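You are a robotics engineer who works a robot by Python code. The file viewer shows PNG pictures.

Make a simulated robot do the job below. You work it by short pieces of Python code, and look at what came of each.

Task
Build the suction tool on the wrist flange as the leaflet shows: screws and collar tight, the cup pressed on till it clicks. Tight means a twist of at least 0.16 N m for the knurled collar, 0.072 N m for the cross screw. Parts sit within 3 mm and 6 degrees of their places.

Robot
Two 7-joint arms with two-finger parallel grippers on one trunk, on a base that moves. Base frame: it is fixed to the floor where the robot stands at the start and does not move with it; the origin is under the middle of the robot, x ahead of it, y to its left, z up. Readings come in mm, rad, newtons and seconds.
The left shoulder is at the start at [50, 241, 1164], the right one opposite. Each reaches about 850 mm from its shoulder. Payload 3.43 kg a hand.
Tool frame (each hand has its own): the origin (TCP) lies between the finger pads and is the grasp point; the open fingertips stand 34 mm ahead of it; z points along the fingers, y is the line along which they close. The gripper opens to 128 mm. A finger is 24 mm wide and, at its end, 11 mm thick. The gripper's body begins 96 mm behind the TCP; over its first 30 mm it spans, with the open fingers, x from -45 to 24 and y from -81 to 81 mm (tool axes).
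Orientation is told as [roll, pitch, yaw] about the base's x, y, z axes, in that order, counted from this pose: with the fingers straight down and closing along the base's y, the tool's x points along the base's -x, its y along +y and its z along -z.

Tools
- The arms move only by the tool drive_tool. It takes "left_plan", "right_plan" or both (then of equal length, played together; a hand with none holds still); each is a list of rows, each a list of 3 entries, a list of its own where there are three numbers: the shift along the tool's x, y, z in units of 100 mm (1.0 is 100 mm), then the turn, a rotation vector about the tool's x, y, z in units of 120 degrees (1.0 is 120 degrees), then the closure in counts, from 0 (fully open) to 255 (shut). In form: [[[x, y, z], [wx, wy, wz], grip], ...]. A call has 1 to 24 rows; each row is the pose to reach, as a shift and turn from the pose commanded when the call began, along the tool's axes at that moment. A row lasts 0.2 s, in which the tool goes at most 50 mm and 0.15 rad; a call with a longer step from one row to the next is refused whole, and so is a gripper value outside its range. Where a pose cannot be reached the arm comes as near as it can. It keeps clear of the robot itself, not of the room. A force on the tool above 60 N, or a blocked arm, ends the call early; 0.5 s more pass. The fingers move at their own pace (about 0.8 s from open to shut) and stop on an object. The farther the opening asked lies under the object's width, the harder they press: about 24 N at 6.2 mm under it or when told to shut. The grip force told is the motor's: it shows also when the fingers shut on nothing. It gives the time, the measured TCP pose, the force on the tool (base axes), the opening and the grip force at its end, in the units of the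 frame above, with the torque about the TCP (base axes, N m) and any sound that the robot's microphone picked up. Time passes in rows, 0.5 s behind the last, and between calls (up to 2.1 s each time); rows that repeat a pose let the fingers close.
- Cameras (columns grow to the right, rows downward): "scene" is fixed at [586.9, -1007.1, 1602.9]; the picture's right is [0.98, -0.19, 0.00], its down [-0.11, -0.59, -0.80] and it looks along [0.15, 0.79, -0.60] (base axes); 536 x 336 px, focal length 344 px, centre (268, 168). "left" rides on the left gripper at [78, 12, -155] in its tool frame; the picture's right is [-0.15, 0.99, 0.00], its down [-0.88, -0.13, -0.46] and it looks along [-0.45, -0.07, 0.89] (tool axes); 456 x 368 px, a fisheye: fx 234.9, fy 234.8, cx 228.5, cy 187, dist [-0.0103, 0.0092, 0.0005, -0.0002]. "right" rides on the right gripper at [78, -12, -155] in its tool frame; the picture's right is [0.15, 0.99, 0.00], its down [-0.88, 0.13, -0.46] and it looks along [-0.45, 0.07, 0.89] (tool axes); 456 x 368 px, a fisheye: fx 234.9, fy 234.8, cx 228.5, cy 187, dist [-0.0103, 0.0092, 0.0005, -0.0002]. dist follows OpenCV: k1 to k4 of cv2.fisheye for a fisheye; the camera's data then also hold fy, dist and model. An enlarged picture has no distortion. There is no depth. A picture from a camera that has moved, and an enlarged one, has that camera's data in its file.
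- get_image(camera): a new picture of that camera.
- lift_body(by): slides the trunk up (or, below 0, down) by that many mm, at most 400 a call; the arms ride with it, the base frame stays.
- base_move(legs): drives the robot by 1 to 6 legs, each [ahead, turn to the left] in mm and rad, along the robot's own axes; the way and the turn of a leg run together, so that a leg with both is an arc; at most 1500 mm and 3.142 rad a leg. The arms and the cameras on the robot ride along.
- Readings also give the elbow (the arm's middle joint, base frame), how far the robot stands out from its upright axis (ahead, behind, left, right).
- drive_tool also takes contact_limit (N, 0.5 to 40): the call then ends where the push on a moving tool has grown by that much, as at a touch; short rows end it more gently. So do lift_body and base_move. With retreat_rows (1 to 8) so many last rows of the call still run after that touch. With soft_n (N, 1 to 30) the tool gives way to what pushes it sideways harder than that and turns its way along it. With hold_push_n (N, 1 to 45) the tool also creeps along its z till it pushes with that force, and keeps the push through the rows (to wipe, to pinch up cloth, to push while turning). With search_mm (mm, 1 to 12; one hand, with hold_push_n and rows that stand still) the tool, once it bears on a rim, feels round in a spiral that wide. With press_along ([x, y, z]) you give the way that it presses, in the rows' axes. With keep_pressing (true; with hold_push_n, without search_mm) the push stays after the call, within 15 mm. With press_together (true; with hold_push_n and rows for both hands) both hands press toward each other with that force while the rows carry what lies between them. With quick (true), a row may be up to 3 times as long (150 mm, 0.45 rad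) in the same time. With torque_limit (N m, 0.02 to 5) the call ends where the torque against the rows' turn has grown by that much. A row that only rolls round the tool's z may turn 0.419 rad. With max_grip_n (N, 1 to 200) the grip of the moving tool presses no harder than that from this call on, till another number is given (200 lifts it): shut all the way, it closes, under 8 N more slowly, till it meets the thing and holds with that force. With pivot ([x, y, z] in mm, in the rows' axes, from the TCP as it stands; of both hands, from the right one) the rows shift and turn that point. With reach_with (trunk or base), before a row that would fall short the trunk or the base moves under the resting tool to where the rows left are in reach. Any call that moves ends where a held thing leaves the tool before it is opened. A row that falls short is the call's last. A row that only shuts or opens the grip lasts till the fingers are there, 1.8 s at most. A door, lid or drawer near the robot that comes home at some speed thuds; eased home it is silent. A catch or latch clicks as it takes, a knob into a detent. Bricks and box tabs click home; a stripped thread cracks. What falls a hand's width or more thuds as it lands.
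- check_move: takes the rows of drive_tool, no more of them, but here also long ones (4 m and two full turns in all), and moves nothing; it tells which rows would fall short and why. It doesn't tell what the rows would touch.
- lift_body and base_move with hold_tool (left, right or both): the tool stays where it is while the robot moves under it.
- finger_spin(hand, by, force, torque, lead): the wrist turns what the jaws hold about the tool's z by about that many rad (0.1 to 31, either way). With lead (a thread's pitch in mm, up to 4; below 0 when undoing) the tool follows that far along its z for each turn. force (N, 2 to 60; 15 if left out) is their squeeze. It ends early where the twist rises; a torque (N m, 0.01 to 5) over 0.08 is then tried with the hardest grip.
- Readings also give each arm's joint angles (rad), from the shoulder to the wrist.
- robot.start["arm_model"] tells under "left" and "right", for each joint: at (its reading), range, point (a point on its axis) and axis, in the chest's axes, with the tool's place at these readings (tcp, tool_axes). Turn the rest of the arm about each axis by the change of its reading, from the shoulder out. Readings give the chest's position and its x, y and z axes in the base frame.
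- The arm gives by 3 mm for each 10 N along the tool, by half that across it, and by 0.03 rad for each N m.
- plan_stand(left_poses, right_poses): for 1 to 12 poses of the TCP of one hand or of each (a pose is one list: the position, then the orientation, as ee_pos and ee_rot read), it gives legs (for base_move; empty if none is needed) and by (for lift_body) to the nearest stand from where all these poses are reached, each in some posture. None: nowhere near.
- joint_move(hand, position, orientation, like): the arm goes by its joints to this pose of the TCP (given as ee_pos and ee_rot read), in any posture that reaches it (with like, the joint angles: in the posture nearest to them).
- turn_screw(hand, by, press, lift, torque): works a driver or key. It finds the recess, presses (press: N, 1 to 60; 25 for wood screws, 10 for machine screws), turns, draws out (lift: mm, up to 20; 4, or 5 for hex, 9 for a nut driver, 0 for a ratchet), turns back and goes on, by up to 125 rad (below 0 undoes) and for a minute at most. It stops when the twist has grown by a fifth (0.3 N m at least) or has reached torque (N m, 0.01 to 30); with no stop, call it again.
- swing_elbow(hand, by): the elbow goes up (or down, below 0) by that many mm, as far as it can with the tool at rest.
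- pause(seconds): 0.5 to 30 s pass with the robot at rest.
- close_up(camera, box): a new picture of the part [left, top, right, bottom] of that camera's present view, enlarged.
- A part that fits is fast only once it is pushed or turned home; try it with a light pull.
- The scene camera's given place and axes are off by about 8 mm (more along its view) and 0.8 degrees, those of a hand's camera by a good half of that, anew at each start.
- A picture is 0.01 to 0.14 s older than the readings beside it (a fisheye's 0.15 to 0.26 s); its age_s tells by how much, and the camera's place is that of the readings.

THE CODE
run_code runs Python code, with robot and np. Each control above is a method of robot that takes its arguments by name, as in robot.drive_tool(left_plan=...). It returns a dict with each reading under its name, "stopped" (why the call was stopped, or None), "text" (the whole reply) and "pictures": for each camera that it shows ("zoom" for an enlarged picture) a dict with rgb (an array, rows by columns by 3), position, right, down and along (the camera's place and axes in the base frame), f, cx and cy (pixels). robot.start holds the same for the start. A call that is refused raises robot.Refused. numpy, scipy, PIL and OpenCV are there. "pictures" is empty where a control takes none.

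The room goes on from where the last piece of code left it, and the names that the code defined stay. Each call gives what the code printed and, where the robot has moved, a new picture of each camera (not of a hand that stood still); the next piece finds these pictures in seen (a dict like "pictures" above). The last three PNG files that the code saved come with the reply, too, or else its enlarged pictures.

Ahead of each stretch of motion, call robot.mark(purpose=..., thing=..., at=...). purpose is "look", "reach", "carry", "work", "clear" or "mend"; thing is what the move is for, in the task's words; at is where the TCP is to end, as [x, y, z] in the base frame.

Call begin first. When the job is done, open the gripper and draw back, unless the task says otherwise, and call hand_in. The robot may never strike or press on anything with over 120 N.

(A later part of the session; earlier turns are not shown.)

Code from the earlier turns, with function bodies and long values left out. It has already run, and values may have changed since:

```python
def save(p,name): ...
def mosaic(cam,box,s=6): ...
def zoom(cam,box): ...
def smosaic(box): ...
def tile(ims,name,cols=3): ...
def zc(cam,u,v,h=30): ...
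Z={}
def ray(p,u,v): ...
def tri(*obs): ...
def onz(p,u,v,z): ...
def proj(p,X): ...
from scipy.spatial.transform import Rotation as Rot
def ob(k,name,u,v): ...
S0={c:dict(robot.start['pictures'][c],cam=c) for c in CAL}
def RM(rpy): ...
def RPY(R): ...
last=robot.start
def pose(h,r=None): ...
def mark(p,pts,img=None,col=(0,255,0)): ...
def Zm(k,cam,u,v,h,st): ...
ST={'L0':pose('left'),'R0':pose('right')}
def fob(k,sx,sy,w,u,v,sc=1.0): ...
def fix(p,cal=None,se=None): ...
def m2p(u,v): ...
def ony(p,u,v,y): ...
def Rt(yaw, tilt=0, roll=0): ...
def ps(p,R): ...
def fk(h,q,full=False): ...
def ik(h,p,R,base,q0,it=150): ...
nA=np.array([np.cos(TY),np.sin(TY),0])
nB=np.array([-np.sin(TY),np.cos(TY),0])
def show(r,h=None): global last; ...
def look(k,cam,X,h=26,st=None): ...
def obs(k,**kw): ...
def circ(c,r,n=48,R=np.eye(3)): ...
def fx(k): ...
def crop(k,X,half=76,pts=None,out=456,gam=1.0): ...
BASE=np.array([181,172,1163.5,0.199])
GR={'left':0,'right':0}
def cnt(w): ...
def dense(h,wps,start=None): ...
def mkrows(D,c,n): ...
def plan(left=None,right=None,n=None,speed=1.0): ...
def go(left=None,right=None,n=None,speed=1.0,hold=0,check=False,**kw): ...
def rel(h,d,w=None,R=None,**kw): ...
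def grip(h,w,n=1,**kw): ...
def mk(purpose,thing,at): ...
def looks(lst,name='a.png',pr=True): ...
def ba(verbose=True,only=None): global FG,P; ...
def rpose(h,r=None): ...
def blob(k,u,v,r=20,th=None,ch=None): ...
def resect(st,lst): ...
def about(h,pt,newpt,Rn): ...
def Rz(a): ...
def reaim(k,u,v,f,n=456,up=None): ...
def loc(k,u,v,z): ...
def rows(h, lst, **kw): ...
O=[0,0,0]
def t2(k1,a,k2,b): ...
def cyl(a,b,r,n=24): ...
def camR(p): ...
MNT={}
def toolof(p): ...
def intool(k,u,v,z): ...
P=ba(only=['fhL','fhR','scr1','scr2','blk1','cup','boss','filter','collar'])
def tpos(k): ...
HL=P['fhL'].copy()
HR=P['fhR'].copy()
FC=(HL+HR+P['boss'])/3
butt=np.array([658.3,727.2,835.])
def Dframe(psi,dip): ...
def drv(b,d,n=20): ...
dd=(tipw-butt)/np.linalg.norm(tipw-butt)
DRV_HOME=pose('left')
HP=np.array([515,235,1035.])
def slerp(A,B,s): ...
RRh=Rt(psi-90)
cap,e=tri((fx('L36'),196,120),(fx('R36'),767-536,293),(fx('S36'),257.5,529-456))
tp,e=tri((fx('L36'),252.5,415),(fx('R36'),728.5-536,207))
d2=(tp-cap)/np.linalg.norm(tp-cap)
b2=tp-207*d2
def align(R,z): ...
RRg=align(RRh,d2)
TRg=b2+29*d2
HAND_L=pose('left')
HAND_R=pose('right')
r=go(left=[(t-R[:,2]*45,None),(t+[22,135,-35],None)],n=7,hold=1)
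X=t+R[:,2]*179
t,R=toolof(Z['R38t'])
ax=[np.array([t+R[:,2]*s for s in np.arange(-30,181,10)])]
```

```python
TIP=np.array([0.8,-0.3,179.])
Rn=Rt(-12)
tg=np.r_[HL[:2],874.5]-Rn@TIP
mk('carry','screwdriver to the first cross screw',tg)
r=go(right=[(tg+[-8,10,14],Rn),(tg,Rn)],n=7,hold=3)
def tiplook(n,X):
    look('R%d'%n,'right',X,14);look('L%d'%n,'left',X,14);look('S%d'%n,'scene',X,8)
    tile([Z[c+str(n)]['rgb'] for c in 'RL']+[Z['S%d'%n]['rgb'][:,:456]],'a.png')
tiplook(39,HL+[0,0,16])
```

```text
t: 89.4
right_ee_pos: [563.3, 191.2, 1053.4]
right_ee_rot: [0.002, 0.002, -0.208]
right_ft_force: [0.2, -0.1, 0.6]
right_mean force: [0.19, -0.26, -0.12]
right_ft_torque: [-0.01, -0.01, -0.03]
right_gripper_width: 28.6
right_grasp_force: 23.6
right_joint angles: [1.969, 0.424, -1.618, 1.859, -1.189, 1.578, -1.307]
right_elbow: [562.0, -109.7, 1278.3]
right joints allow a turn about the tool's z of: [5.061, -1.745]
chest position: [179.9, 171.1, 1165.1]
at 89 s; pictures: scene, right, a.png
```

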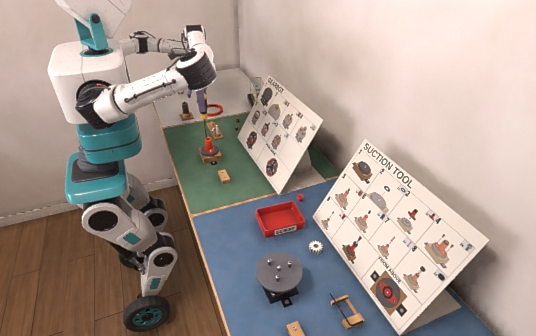

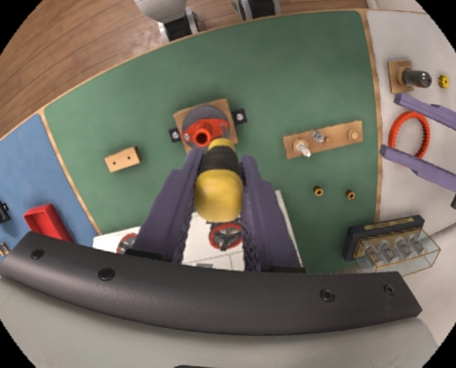

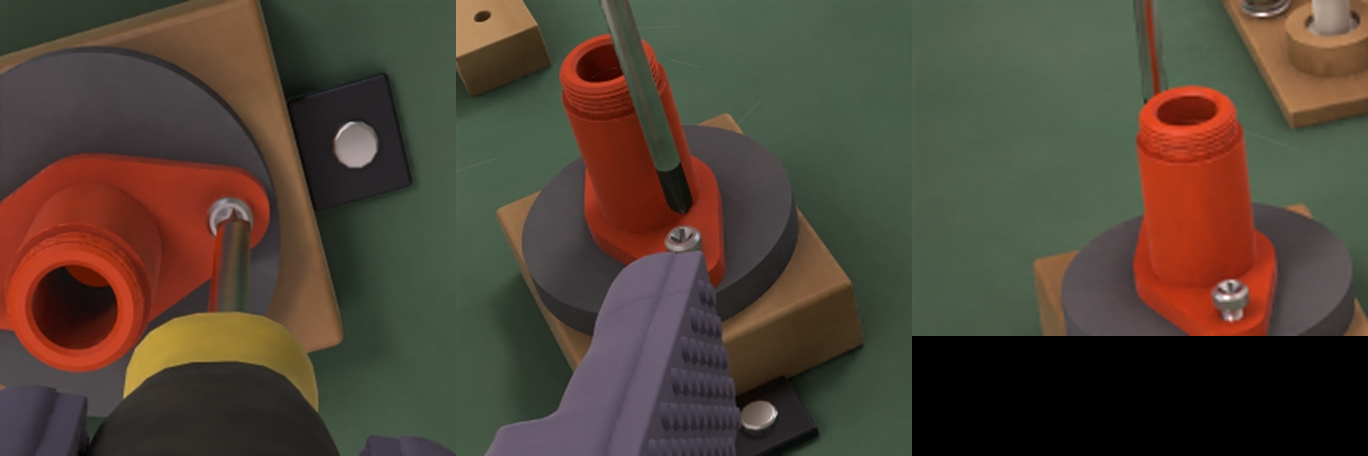

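```python
tp=t2('R39',(234,219),'L39',(683,212));hd=t2('R39',(231,218),'L39',(682,236));print(hd-tp)
print(onz(fix(Z['S39']),1231.5-912,290.5,867.3))
tile([crop(k,tp,50,[circ(tp+[0,0,2.5],3,16),[tp],circ(hd,3.4,16)]) for k in ['R39','L39']],'a.png')
```

```text
[561.6 193.5 876.4] [0.8, 0.8]
[563.4 192.7 868.4] [1.1, 1.1]
[ 1.8 -0.8 -8. ]
[575.4 137.8 867.3]
at 89 s; pictures: a.png
```

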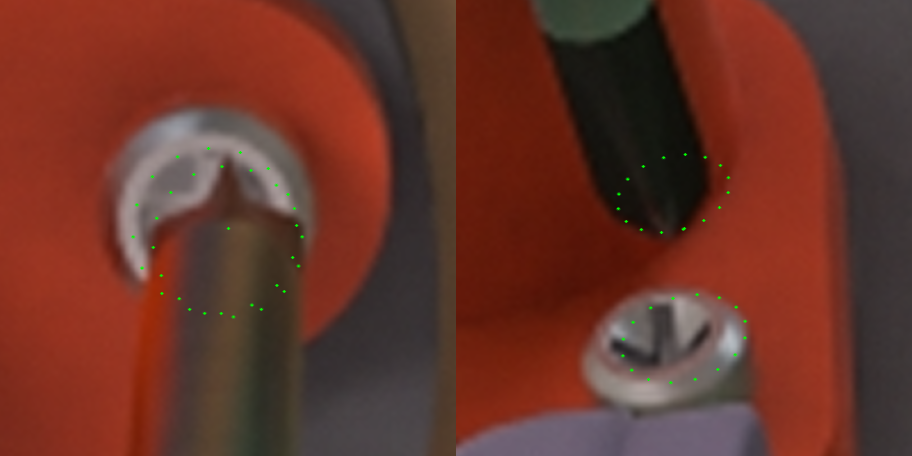

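```python
r=rel('right',[1.6,-0.7,-3],n=2,hold=2)
tiplook(40,HL+[0,0,16]);z0=r['right_ee_pos'][2];a=[Z['R40']['rgb'],Z['L40']['rgb']]
mk('work','first cross screw',pose('right')[0]-[0,0,11])
r=show(robot.turn_screw(hand='right',by=60,press=10,lift=4,torque=0.15),'right')
tiplook(41,HL+[0,0,16]);tile(a,'b.png')
```

```text
t: 90.3
right_ee_pos: [564.9, 191.3, 1050.9]
right_ee_rot: [0.004, 0.002, -0.208]
right_ft_force: [-0.6, 0.0, -0.1]
right_mean force: [-0.02, 0.18, -0.07]
right_ft_torque: [0.0, -0.03, 0.01]
right_gripper_width: 28.6
right_grasp_force: 24.3
right_joint angles: [1.962, 0.426, -1.621, 1.857, -1.197, 1.573, -1.312]
right_elbow: [560.0, -112.0, 1277.8]
right joints allow a turn about the tool's z of: [5.061, -1.745]
chest position: [179.9, 171.1, 1165.1]
t: 147.5
right_ee_pos: [562.7, 189.5, 1046.2]
right_ee_rot: [0.004, -0.015, 1.718]
right_ft_force: [0.2, -0.2, -0.6]
right_ft_torque: [-0.02, -0.03, -0.04]
right_gripper_width: 28.6
right_grasp_force: 24.0
right_joint angles: [2.152, 0.412, -1.845, 1.876, -1.061, 1.391, 2.969]
right_elbow: [539.8, -112.4, 1324.8]
chest position: [179.8, 171.1, 1164.9]
turned: 9.128
at 148 s; pictures: scene, right, a.png, b.png
```

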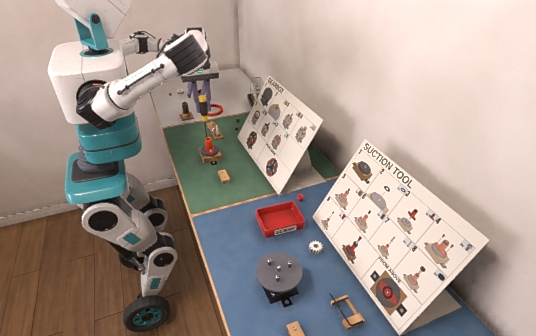

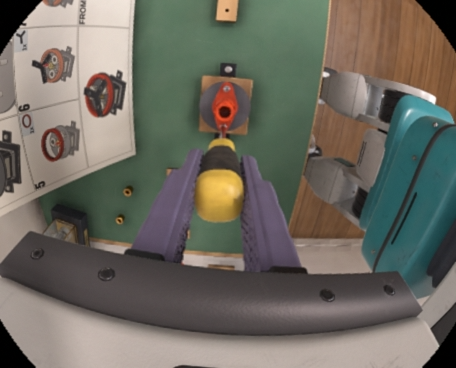

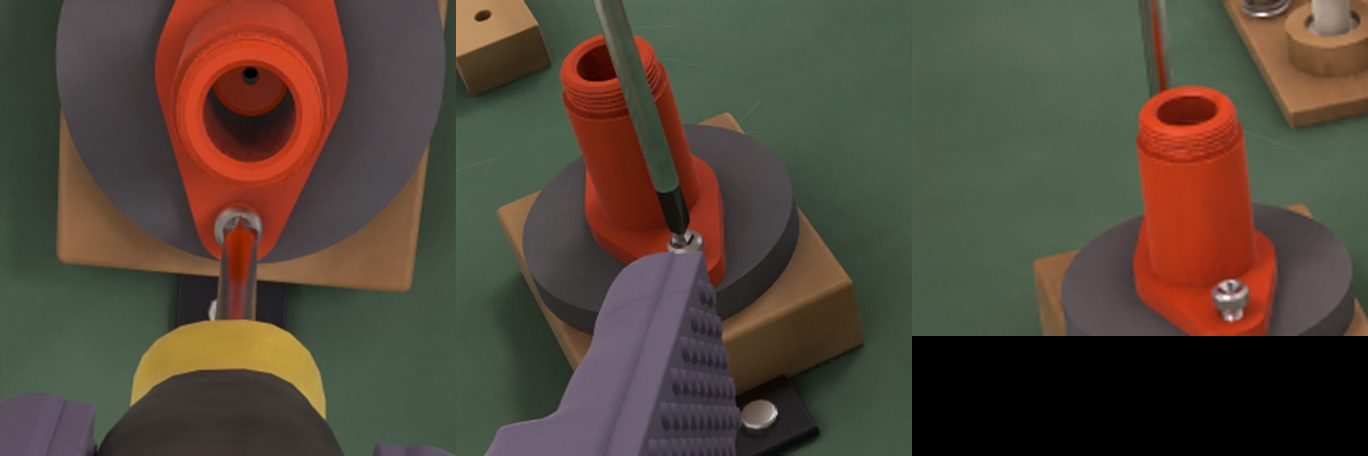

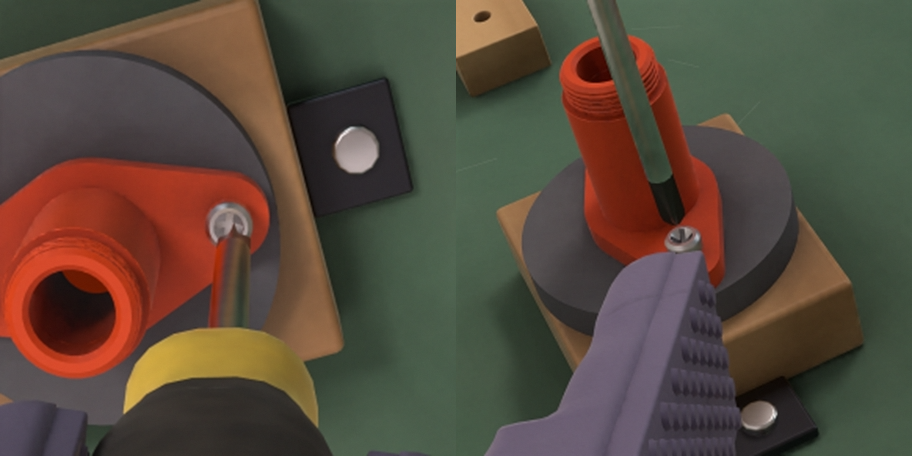

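```python
print(r['stopped'],[k for k in r])
r=show(robot.turn_screw(hand='right',by=60,press=10,lift=4,torque=0.15),'right')
tiplook(42,HL+[0,0,16])
```

```text
None ['stopped', 'text', 't', 'left_ee_pos', 'left_ee_rot', 'left_ft_force', 'left_ft_torque', 'left_gripper_width', 'left_grasp_force', 'left_joint angles', 'left_elbow', 'right_ee_pos', 'right_ee_rot', 'right_ft_force', 'right_ft_torque', 'right_gripper_width', 'right_grasp_force', 'right_joint angles', 'right_elbow', 'trunk travel left (down, up)', 'robot x, y, heading', 'stands out', 'chest position', 'chest axes', 'turned', 'pictures']
t: 194.4
right_ee_pos: [562.9, 190.8, 1044.1]
right_ee_rot: [0.002, -0.012, 2.584]
right_ft_force: [-0.1, 0.8, -0.3]
right_ft_torque: [-0.02, -0.01, 0.02]
right_gripper_width: 28.6
right_grasp_force: 23.9
right_joint angles: [1.906, 0.431, -1.581, 1.866, -1.23, 1.6, 2.197]
right_elbow: [572.2, -110.7, 1265.4]
chest position: [181.5, 172.3, 1167.3]
turned: 16.511
at 194 s; pictures: scene, right, a.png
```

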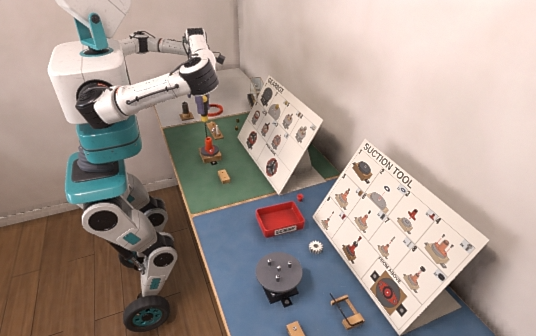

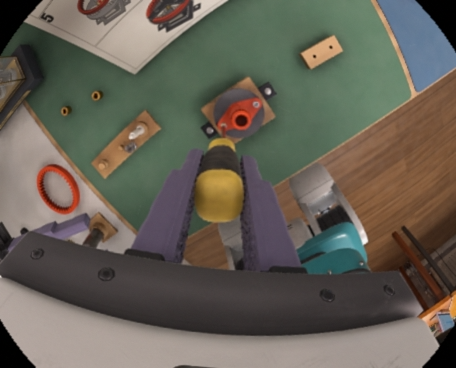

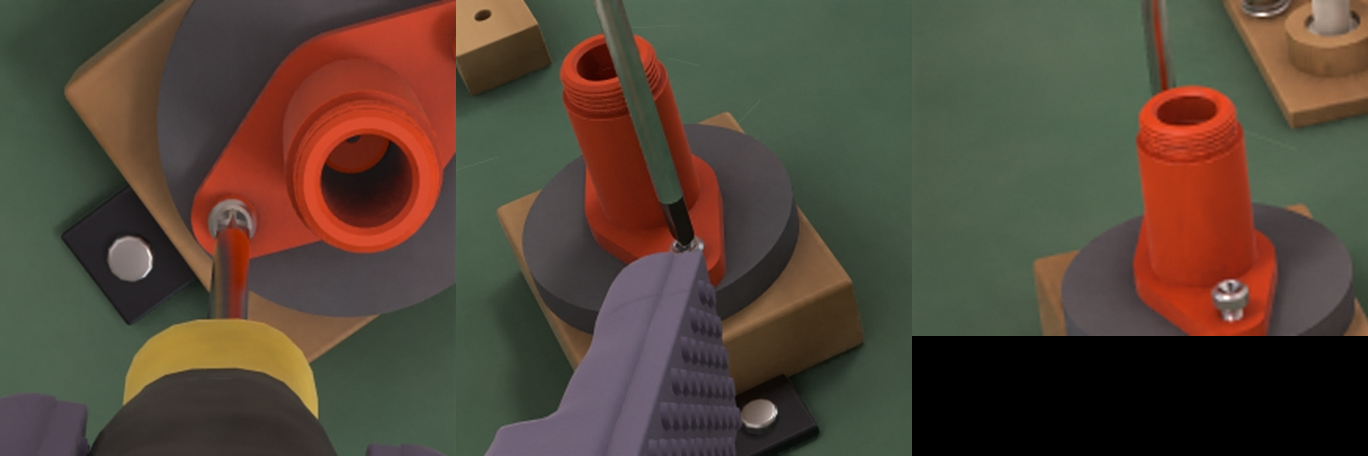

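```python
r=show(robot.turn_screw(hand='right',by=60,press=10,lift=4,torque=0.15),'right')
tiplook(43,HL+[0,0,16])
```

```text
t: 202.8
right_ee_pos: [563.8, 189.6, 1037.3]
right_ee_rot: [-0.012, -0.014, 2.824]
right_ft_force: [-1.0, 0.5, 0.3]
right_ft_torque: [-0.01, 0.05, 0.01]
right_gripper_width: 28.6
right_grasp_force: 24.1
right_joint angles: [1.869, 0.445, -1.553, 1.885, -1.26, 1.609, 1.969]
right_elbow: [570.3, -113.9, 1251.1]
chest position: [181.5, 172.2, 1166.9]
turned: 2.932
stopped: the twist has grown
at 203 s; pictures: scene, right, a.png
```

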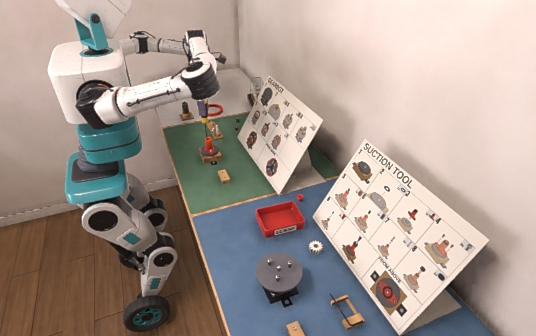

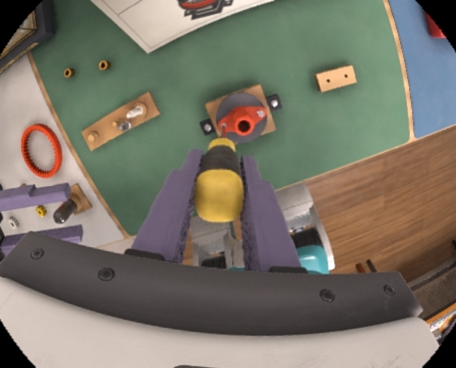

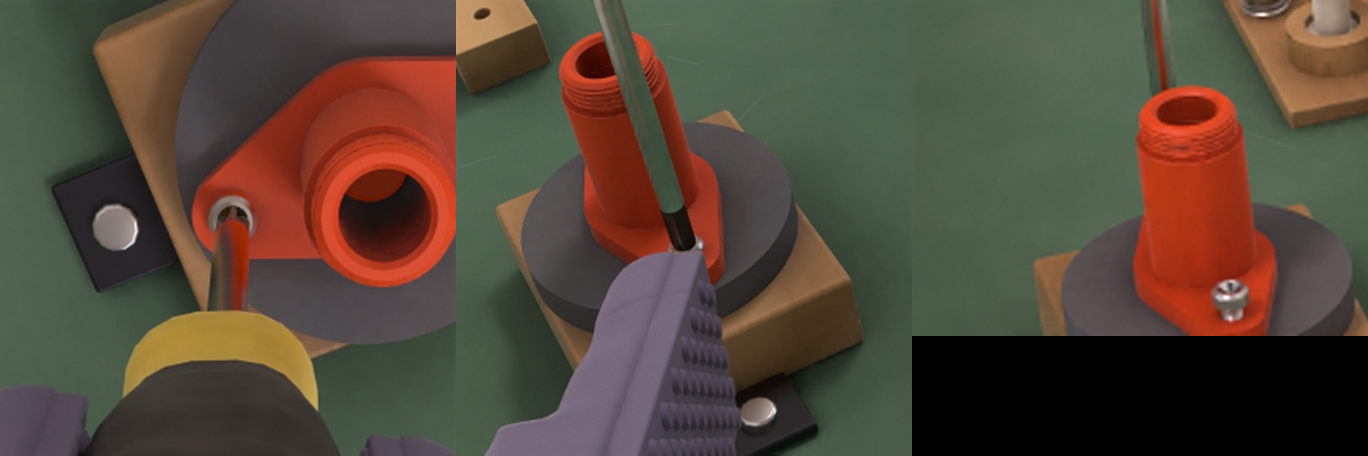

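```python
r=rows('right',[(O,O,0)]*3+[(O,[0,0,.025*(i+1)],0) for i in range(10)],hold_push_n=10,torque_limit=0.12)
```

```text
t: 205.4
right_ee_pos: [561.9, 190.2, 1038.0]
right_ee_rot: [-0.009, -0.009, 2.673]
right_ft_force: [0.3, -0.3, 1.5]
right_ft_torque: [-0.06, 0.03, 0.03]
right_gripper_width: 28.6
right_grasp_force: 23.6
right_joint angles: [1.881, 0.44, -1.566, 1.888, -1.257, 1.6, 2.124]
right_elbow: [571.7, -113.6, 1254.7]
right joints allow a turn about the tool's z of: [0.873, -5.061]
chest position: [181.5, 172.4, 1166.9]
stopped in row 11 (right hand): the torque grew by the amount asked; the commanded pose is now the measured one
at 205 s; pictures: scene, right
```

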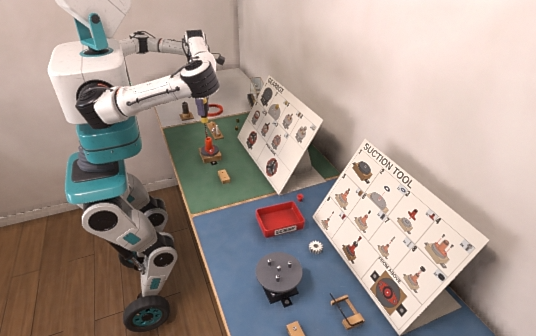

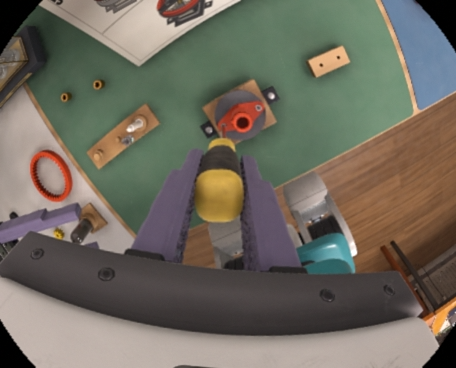

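```python
t,R=pose('right');y0=np.degrees(last['right_ee_rot'][2]);Rn=Rt(y0+110);TIP=np.array([1.4,0,178.])
tg=np.r_[HR[:2],872.5]-Rn@TIP
mk('carry','screwdriver to the second cross screw',tg)
f=np.r_[FC[:2],1056]
r=go(right=[(t+[0,0,10],None),(f-25*nA+23*nB,Rt(y0+25)),(f-34*nA,Rt(y0+55)),(f-25*nA-23*nB,Rt(y0+85)),(tg,Rn)],hold=3)
tiplook(44,HR+[0,0,16]);look('R44b','right',HL+[0,0,10],14);look('L44b','left',HL+[0,0,10],10);tile([Z['R44b']['rgb'],Z['L44b']['rgb']],'b.png')
```

```text
t: 209.4
right_ee_pos: [574.8, 137.8, 1050.8]
right_ee_rot: [0.005, -0.005, -1.692]
right_ft_force: [-0.5, 0.1, -0.8]
right_mean force: [0.01, -0.12, -0.97]
right_ft_torque: [0.03, 0.0, 0.03]
right_gripper_width: 28.6
right_grasp_force: 24.2
right_joint angles: [1.78, 0.586, -1.414, 1.958, -1.306, 1.756, 0.159]
right_elbow: [568.7, -154.6, 1226.0]
right joints allow a turn about the tool's z of: [2.967, -3.142]
chest position: [181.6, 172.4, 1167.7]
at 209 s; pictures: scene, right, a.png, b.png
```

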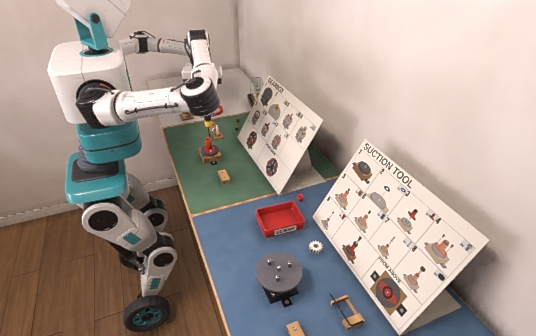

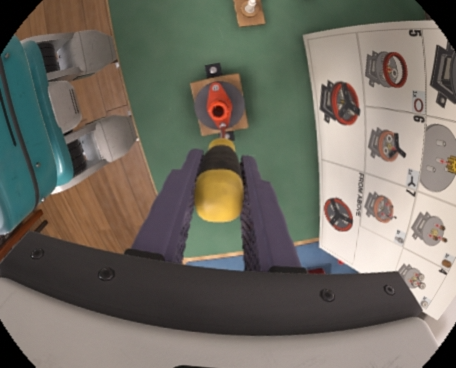

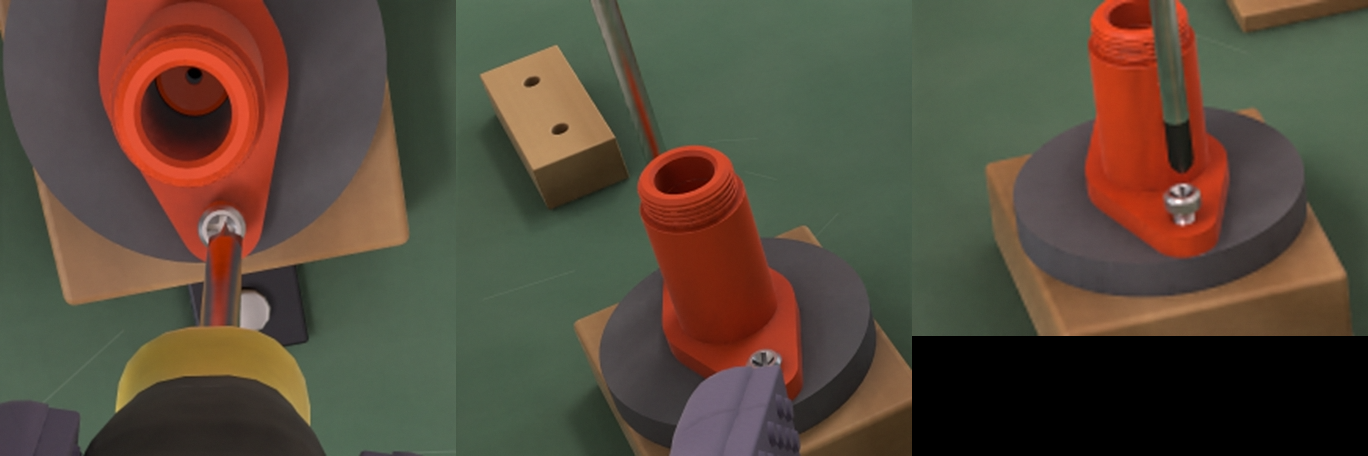

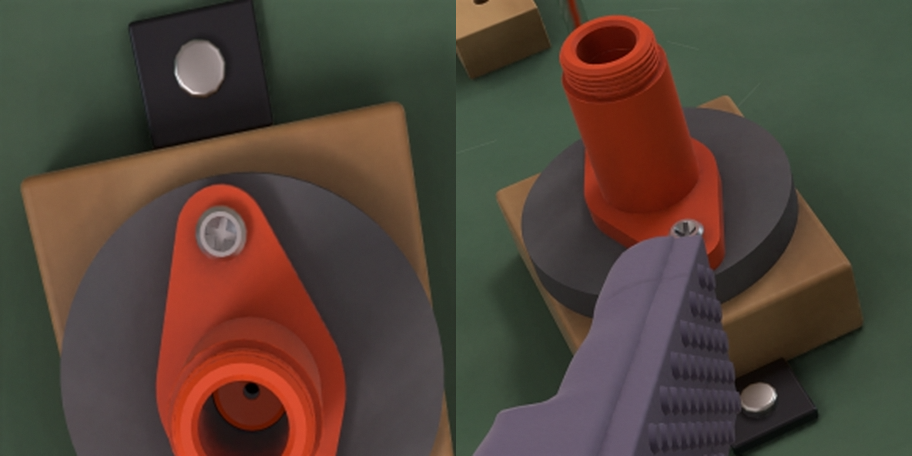

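```python
tp=t2('R44',(224,233),'S44',(1181.5-912,171));hd=t2('R44',(222,231),'S44',(1183-912,193.5));print(hd-tp)
print('left head');t2('R44b',(221.5,233.5),'L44b',(686,230))
assert np.hypot(*(hd-tp)[:2])<1.6
mk('work','second cross screw',pose('right')[0]-[0,0,11])
r=show(robot.turn_screw(hand='right',by=60,press=10,lift=4,torque=0.15),'right')
tiplook(45,HR+[0,0,16])
```

```text
[574.6 139.  873.4] [1.0, 1.0]
[574.3 138.1 867.4] [1.0, 1.0]
[-0.3 -0.9 -6. ]
left head
[563.5 191.6 863.8] [0.8, 0.8]
t: 272.4
right_ee_pos: [574.7, 137.5, 1045.8]
right_ee_rot: [0.004, -0.011, 2.349]
right_ft_force: [-1.2, 0.2, -1.0]
right_ft_torque: [0.01, 0.0, 0.01]
right_gripper_width: 28.6
right_grasp_force: 24.2
right_joint angles: [2.039, 0.595, -1.723, 1.957, -1.161, 1.532, 2.314]
right_elbow: [542.8, -162.5, 1283.1]
chest position: [180.9, 171.3, 1166.0]
turned: 13.195
at 272 s; pictures: scene, right, a.png
```

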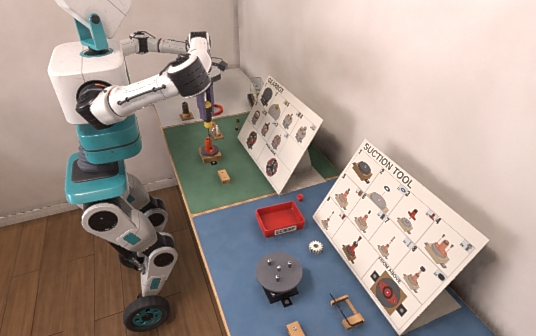

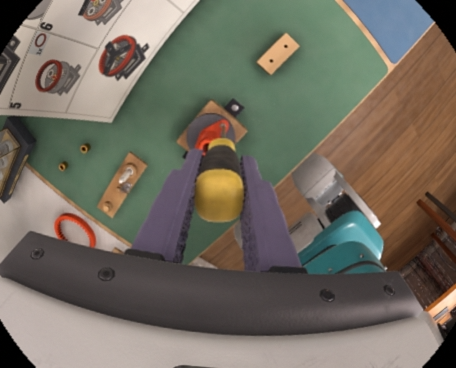

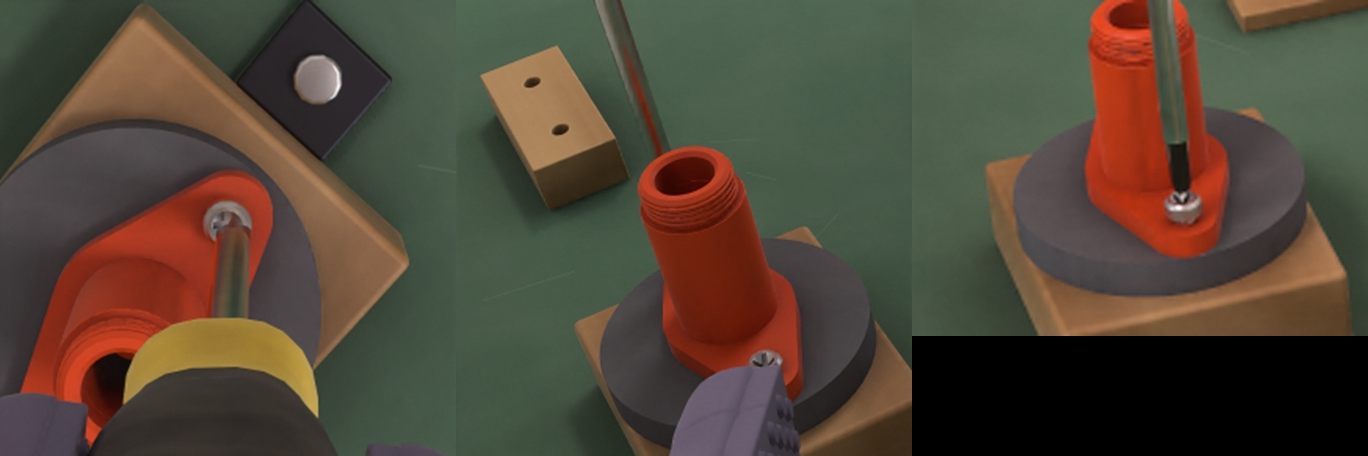

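```python
r=show(robot.turn_screw(hand='right',by=60,press=10,lift=4,torque=0.15),'right')
tiplook(46,HR+[0,0,16])
```

```text
t: 323.0
right_ee_pos: [574.2, 139.4, 1038.7]
right_ee_rot: [0.0, -0.014, 2.814]
right_ft_force: [-0.5, 0.4, 0.5]
right_ft_torque: [-0.01, 0.01, 0.03]
right_gripper_width: 28.6
right_grasp_force: 23.7
right_joint angles: [1.871, 0.6, -1.555, 1.958, -1.257, 1.646, 1.897]
right_elbow: [557.5, -162.0, 1244.8]
chest position: [180.9, 171.5, 1166.1]
turned: 17.226
stopped: the twist has grown
at 323 s; pictures: scene, right, a.png
```

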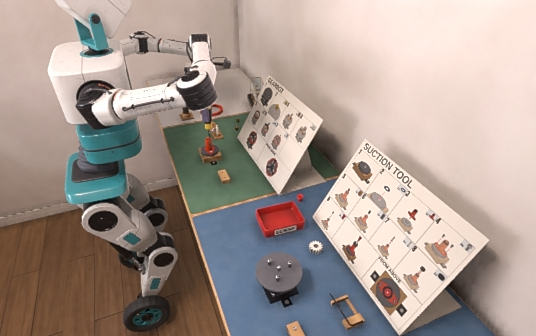

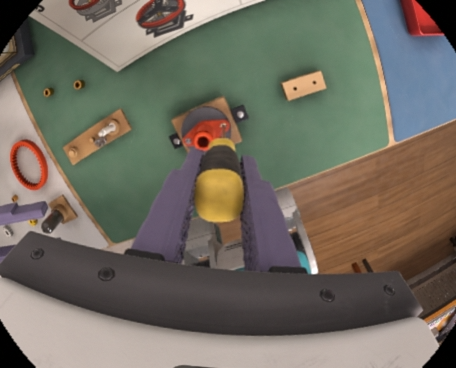

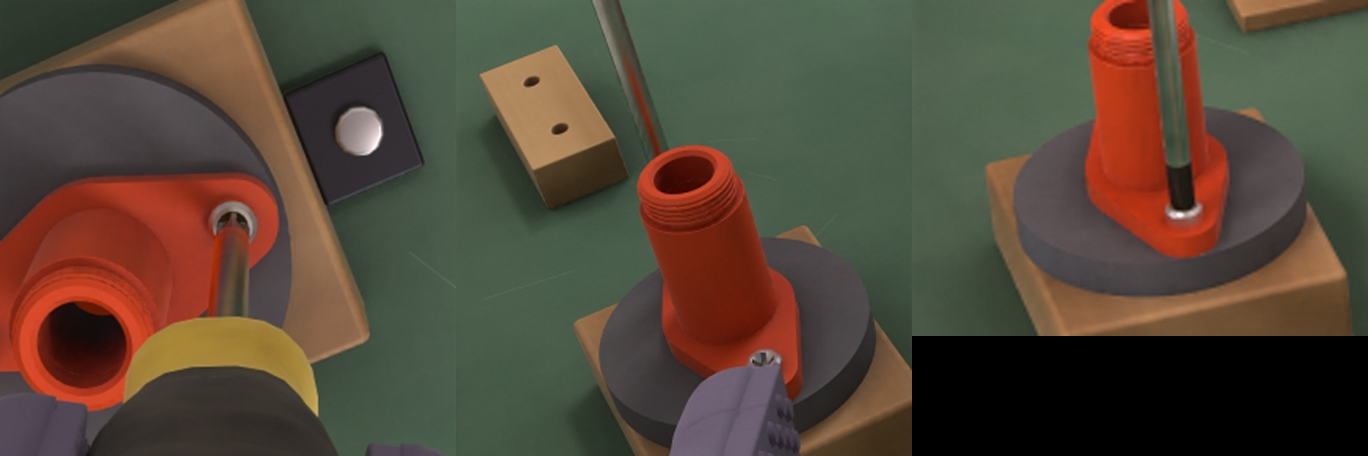

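```python
r=rows('right',[(O,O,0)]*3+[(O,[0,0,.025*(i+1)],0) for i in range(12)],hold_push_n=10,torque_limit=0.12)
assert r['stopped'] and 'torque' in r['stopped']
t,R=pose('right');y0=np.degrees(last['right_ee_rot'][2])
mk('carry','screwdriver back to its place',HAND_R[0])
r=go(right=[(t+[0,0,12],None),(t+[-8,-3,58],Rt(y0+45)),([545,178,1100],Rt(y0+105))])
tl,Rl_=HAND_L
r=go(right=[(HAND_R[0],HAND_R[1])],left=[(tl-Rl_[:,2]*35,Rl_,44)],hold=1)
Zm('L47','left',228,150,95,'L47');ST['L47']=pose('left');look('S47','scene',HP+[0,0,0],30);look('R47','right',HP,60)
tile([Z[k]['rgb'] for k in ['L47','R47','S47']],'a.png')
```

```text
t: 325.7
right_ee_pos: [574.1, 139.0, 1038.3]
right_ee_rot: [0.004, -0.011, 2.659]
right_ft_force: [0.2, -0.5, 0.4]
right_ft_torque: [-0.01, 0.0, 0.03]
right_gripper_width: 28.6
right_grasp_force: 23.8
right_joint angles: [1.881, 0.597, -1.567, 1.958, -1.253, 1.637, 2.056]
right_elbow: [558.0, -158.9, 1246.4]
right joints allow a turn about the tool's z of: [1.571, -5.061]
chest position: [180.8, 171.4, 1166.2]
stopped in row 11 (right hand): the torque grew by the amount asked; the commanded pose is now the measured one
t: 329.5
right_ee_pos: [544.8, 178.4, 1101.3]
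right_ee_rot: [0.003, -0.002, -1.798]
right_ft_force: [-0.7, -0.3, -0.7]
right_ft_torque: [-0.02, 0.04, 0.0]
right_gripper_width: 28.6
right_grasp_force: 24.3
right_joint angles: [1.925, 0.436, -1.4, 1.871, -1.164, 1.772, 0.36]
right_elbow: [566.4, -112.6, 1270.3]
right joints allow a turn about the tool's z of: [3.491, -3.316]
chest position: [180.9, 171.7, 1165.7]
t: 332.7
left_ee_pos: [526.8, 291.3, 1058.9]
left_ee_rot: [0.007, 1.172, 1.364]
left_ft_force: [-0.2, 0.4, -0.1]
left_ft_torque: [-0.02, 0.0, 0.02]
left_gripper_width: 45.4
left_grasp_force: 0.1
left_joint angles: [1.44, 0.915, -1.45, 1.845, 2.601, -1.121, 1.826]
left_elbow: [334.9, 685.8, 1144.0]
right_ee_pos: [517.1, 237.8, 1095.1]
right_ee_rot: [-0.013, -0.005, -0.209]
right_ft_force: [-0.1, -1.1, -1.5]
right_ft_torque: [-0.01, -0.04, 0.01]
right_gripper_width: 28.6
right_grasp_force: 24.2
right_joint angles: [1.918, 0.232, -1.398, 1.784, -1.182, 1.749, -1.121]
right_elbow: [568.1, -49.4, 1274.7]
left joints allow a turn about the tool's z of: [5.236, -1.396]
right joints allow a turn about the tool's z of: [5.061, -1.92]
robot x, y, heading: [181.0, 174.5, 0.197]
chest position: [180.7, 171.4, 1166.0]
at 333 s; pictures: scene, right, left, a.png
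```

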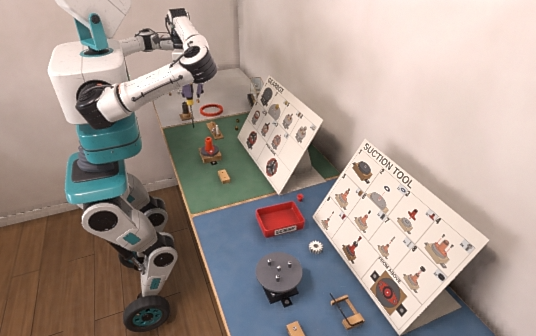

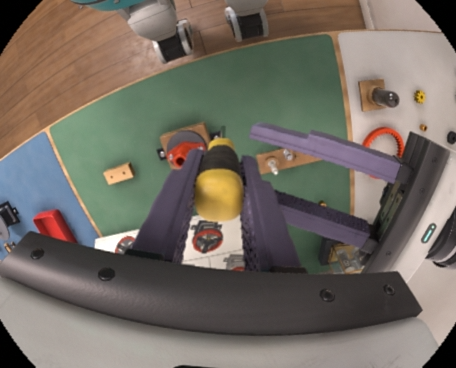

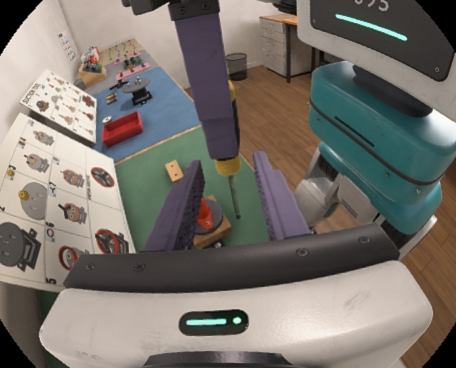

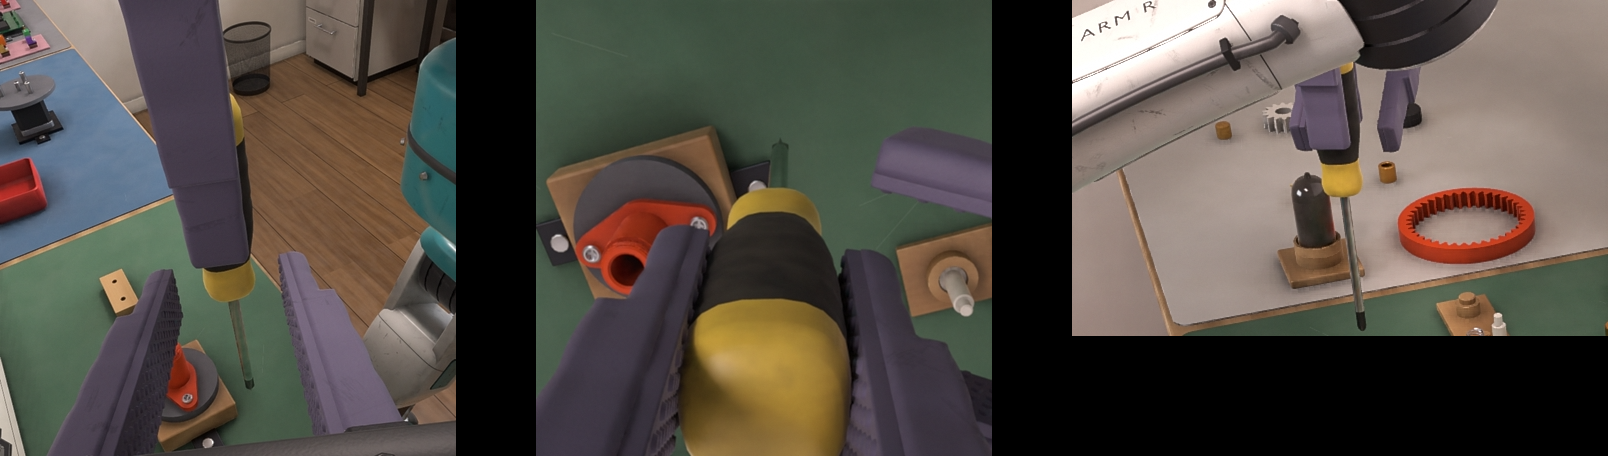

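```python
r=go(left=[(tl+Rl_[:,2]*1+[0,0,-0.8],Rl_)],n=5,hold=1)
r=grip('left',0,n=3)
assert 24<r['left_gripper_width']<30
r=grip('right',46,n=2)
def vcam(h,T,R):
    o,M=MNT[h];C=R@M;p=dict(S0[h]);p.update(position=np.array(T)+R@o,right=C[:,0],down=C[:,1],along=C[:,2]);return fix(p)
RW=Rot.from_rotvec(np.radians(35)*np.array([.97,-.25,0])).as_matrix()@Rt(-25);TW=np.array([505,-25,965.])
print(proj(vcam('right',TW,RW),[np.r_[FC[:2],z] for z in (860,903,950,980)]),ik('right',TW,RW,BASE,last['right_joint angles']))
t,R=pose('left');tr,Rr_=pose('right');th,Rh=DRV_HOME
wl=[([560,420,1055],slerp(R,Rh,.3)),([675,665,985],slerp(R,Rh,.8)),(th+[-6,-2,35],Rh),(th+[0,0,7],Rh)]
Zm('L48','left',228,150,95,'L48');ST['L48']=pose('left');save(Z['L48'],'a.png')
```

```text
t: 334.0
left_ee_pos: [520.8, 260.0, 1045.2]
left_ee_rot: [0.006, 1.163, 1.364]
left_ft_force: [0.3, -0.1, -0.4]
left_ft_torque: [0.0, -0.02, 0.03]
left_gripper_width: 45.4
left_grasp_force: 0.0
left_joint angles: [1.419, 0.859, -1.471, 1.89, 2.546, -1.023, 1.864]
left_elbow: [350.2, 676.8, 1134.7]
left joints allow a turn about the tool's z of: [5.236, -1.396]
chest position: [180.7, 171.3, 1166.0]
t: 335.4
left_ee_pos: [520.9, 260.0, 1045.3]
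left_ee_rot: [0.006, 1.161, 1.364]
left_ft_force: [1.3, -0.1, 0.8]
left_mean force: [0.4, 0.11, 0.26]
left_ft_torque: [0.04, 0.02, 0.0]
left_gripper_width: 26.6
left_grasp_force: 24.0
left_joint angles: [1.421, 0.859, -1.471, 1.89, 2.546, -1.023, 1.864]
left_elbow: [350.2, 676.8, 1134.7]
left joints allow a turn about the tool's z of: [5.236, -1.396]
chest position: [180.7, 171.3, 1165.9]
t: 336.4
right_ee_pos: [517.2, 237.7, 1094.7]
right_ee_rot: [-0.013, -0.005, -0.202]
right_ft_force: [0.0, -0.4, 0.4]
right_mean force: [0.03, -0.21, -0.26]
right_ft_torque: [0.01, 0.0, -0.04]
right_gripper_width: 45.8
right_grasp_force: 0.0
right_joint angles: [1.916, 0.232, -1.396, 1.784, -1.183, 1.749, -1.127]
right_elbow: [568.8, -52.4, 1274.4]
right joints allow a turn about the tool's z of: [5.061, -1.92]
chest position: [180.7, 171.3, 1165.9]
[[292.79  132.296]
 [315.643 138.432]
 [344.186 146.796]
 [364.279 153.168]] (array([ 1.444,  1.914, -1.493,  2.493, -1.25 ,  0.984, -1.986]), np.float64(21.126977091626596), np.float64(0.020000000000000018), array([ 253.757, -363.976, 1175.869]))
at 336 s; pictures: scene, right, left, a.png
```

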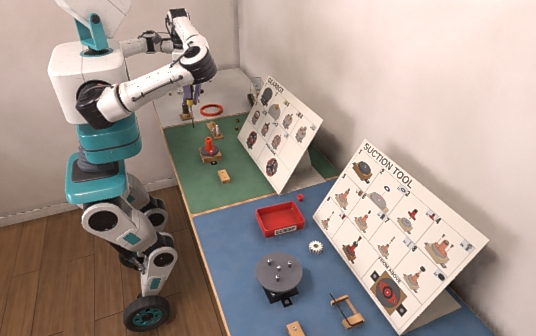

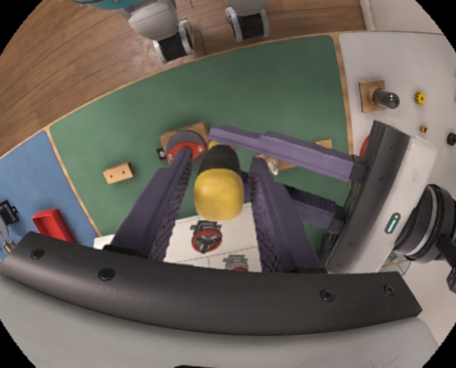

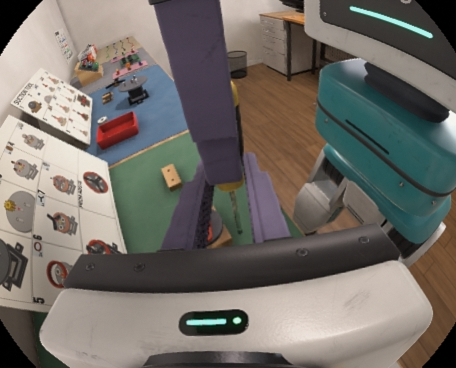

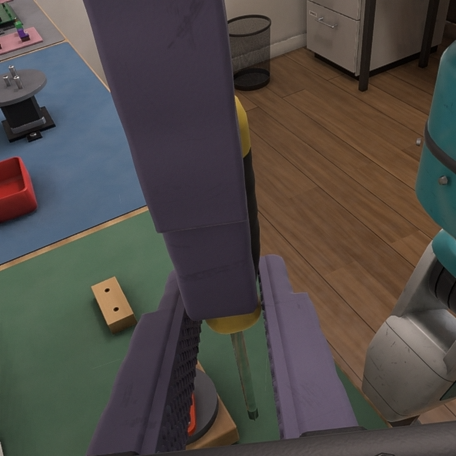

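```python
RW=Rot.from_rotvec(np.radians(30)*np.array([1.,0,0])).as_matrix()@Rt(-10);TW=np.array([600,-20,965.])
print(proj(vcam('right',TW,RW),[np.r_[FC[:2],z] for z in (860,903,950,980)]),ik('right',TW,RW,BASE,last['right_joint angles']))
pl=plan(left=wl,speed=.9);n=len(pl['left_plan']);print(n)
pl['left_plan']=[[O,O,255.]]*4+pl['left_plan']
pr=plan(right=[(tr-Rr_[:,0]*48,None),([590,120,1045],slerp(Rr_,RW,.5),36),(TW,RW,32)],n=13)['right_plan']
pl['right_plan']=pr+[pr[-1]]*(n+4-len(pr))
print(np.array([x[0] for x in pr[:5]]))
print(robot.check_move(**pl)['text'])
```

```text
[[299.985 105.275]
 [323.802 109.914]
 [354.45  116.89 ]
 [376.611 122.668]] (array([ 1.406,  1.485, -1.378,  2.121, -1.202,  1.221, -2.193]), np.float64(0.023385011153278304), np.float64(0.39213653341461896), array([ 383.516, -346.54 , 1159.745]))
19
[[-0.066 -0.    -0.   ]
 [-0.241 -0.    -0.   ]
 [-0.524 -0.009  0.005]
 [-0.702 -0.25   0.125]
 [-0.802 -0.529  0.266]]
every row is in reach
at 336 s; pictures: scene
```

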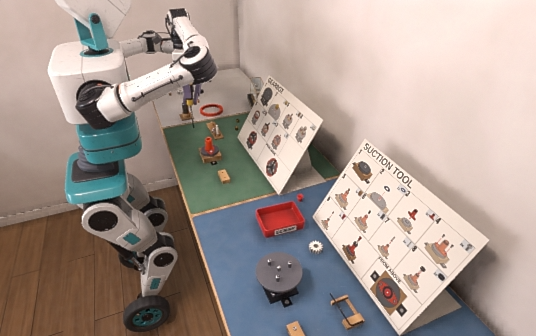

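```python
pr=plan(right=[(tr-Rr_[:,0]*48+[0,0,14],None),([590,120,1050],slerp(Rr_,RW,.5),36),(TW,RW,32)],n=13)['right_plan']
pl['right_plan']=pr+[pr[-1]]*(n+4-len(pr))
mk('carry','screwdriver back to its place',th)
r=show(robot.drive_tool(**pl));GR['right']=pr[-1][2]
assert not r['stopped']
r=go(left=[(th+[0,0,-3],Rh)],n=5,contact_limit=3)
Zm('L49','left',228,160,80,'L49');ST['L49']=pose('left');look('S49','scene',butt+80*dd,20)
tile([Z[k]['rgb'] for k in ['L49','S49']],'a.png')
```

```text
t: 337.8
left_ee_pos: [541.6, 256.5, 1048.2]
left_ee_rot: [0.035, 1.16, 1.402]
left_ft_force: [0.0, 0.9, 0.5]
left_ft_torque: [0.01, -0.01, 0.03]
left_gripper_width: 0.0
left_grasp_force: 17.7
left_joint angles: [1.435, 0.803, -1.466, 1.813, 2.548, -1.045, 1.883]
left_elbow: [365.1, 665.7, 1133.9]
right_ee_pos: [552.7, 226.2, 1098.9]
right_ee_rot: [0.054, 0.106, -0.09]
right_ft_force: [-0.1, 0.5, 0.2]
right_ft_torque: [-0.08, 0.01, -0.02]
right_gripper_width: 40.2
right_grasp_force: 0.1
right_joint angles: [1.89, 0.346, -1.414, 1.705, -1.131, 1.712, -1.414]
right_elbow: [572.5, -84.0, 1263.0]
left joints allow a turn about the tool's z of: [5.236, -1.222]
right joints allow a turn about the tool's z of: [5.236, -1.571]
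robot x, y, heading: [181.0, 174.8, 0.197]
chest position: [180.7, 174.4, 1166.1]
heard: thud
stops so far: 1, the hardest at 63 N
stopped in row 5 (left hand): the force on the tool passed its limit at 63 N (the readings are from after the stop) (hand on the other arm); the commanded pose is now the measured one
Traceback (most recent call last):
  File "code80", line 6, in <module>
    assert not r['stopped']
           ^^^^^^^^^^^^^^^^
AssertionError
at 338 s; hardest force stop 63 N; pictures: scene, right, left
```

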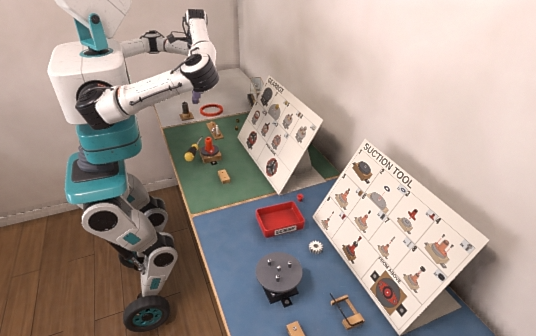

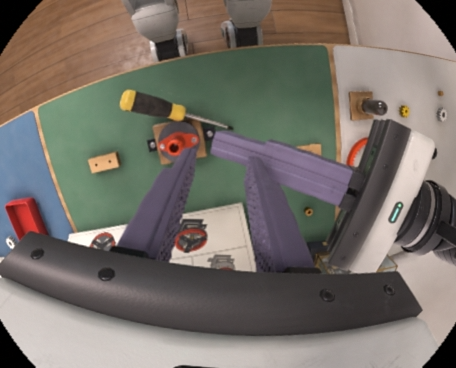

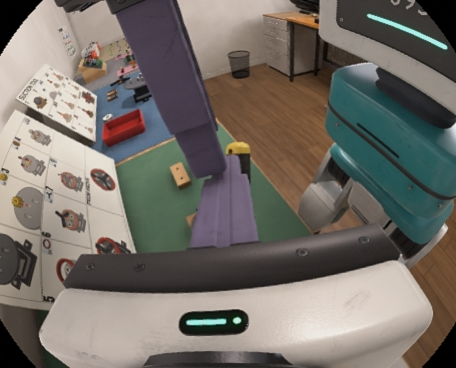

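```python
GR['right']=cnt(40);GR['left']=255.
st='R%.1f'%last['t'];ST[st]=pose('right')
Zm('R50','right',176,115,64,st);look('R50f','right',FC+[0,0,10],26);Zm('R50g','right',250,160,50,st)
look('S50','scene',[500,170,840],24);look('S50b','scene',P['spring'],14);look('S50c','scene',[545,240,1060],20)
tile([Z[k]['rgb'] for k in ['R50','R50f','R50g','S50','S50b','S50c']],'a.png')
for x in pr[:6]: print(np.array(x[0])*100,np.array(x[1])*120,x[2])
```

```text
[-6.075 -0.003 -2.935] [0. 0. 0.] 163.359375
[-22.862  -0.036  -9.381] [0. 0. 0.] 163.359375
[-51.51   -0.769 -13.668] [-0.09   0.018 -0.004] 163.49992534161714
[-69.822 -24.307   0.359] [-3.832  0.747 -0.191] 169.15405909843227
[-79.808 -51.903  16.977] [-8.124  1.583 -0.404] 175.23536130433166
[-88.209 -79.821  33.955] [-12.294   2.396  -0.611] 180.51478828347658
at 339 s; pictures: a.png
```

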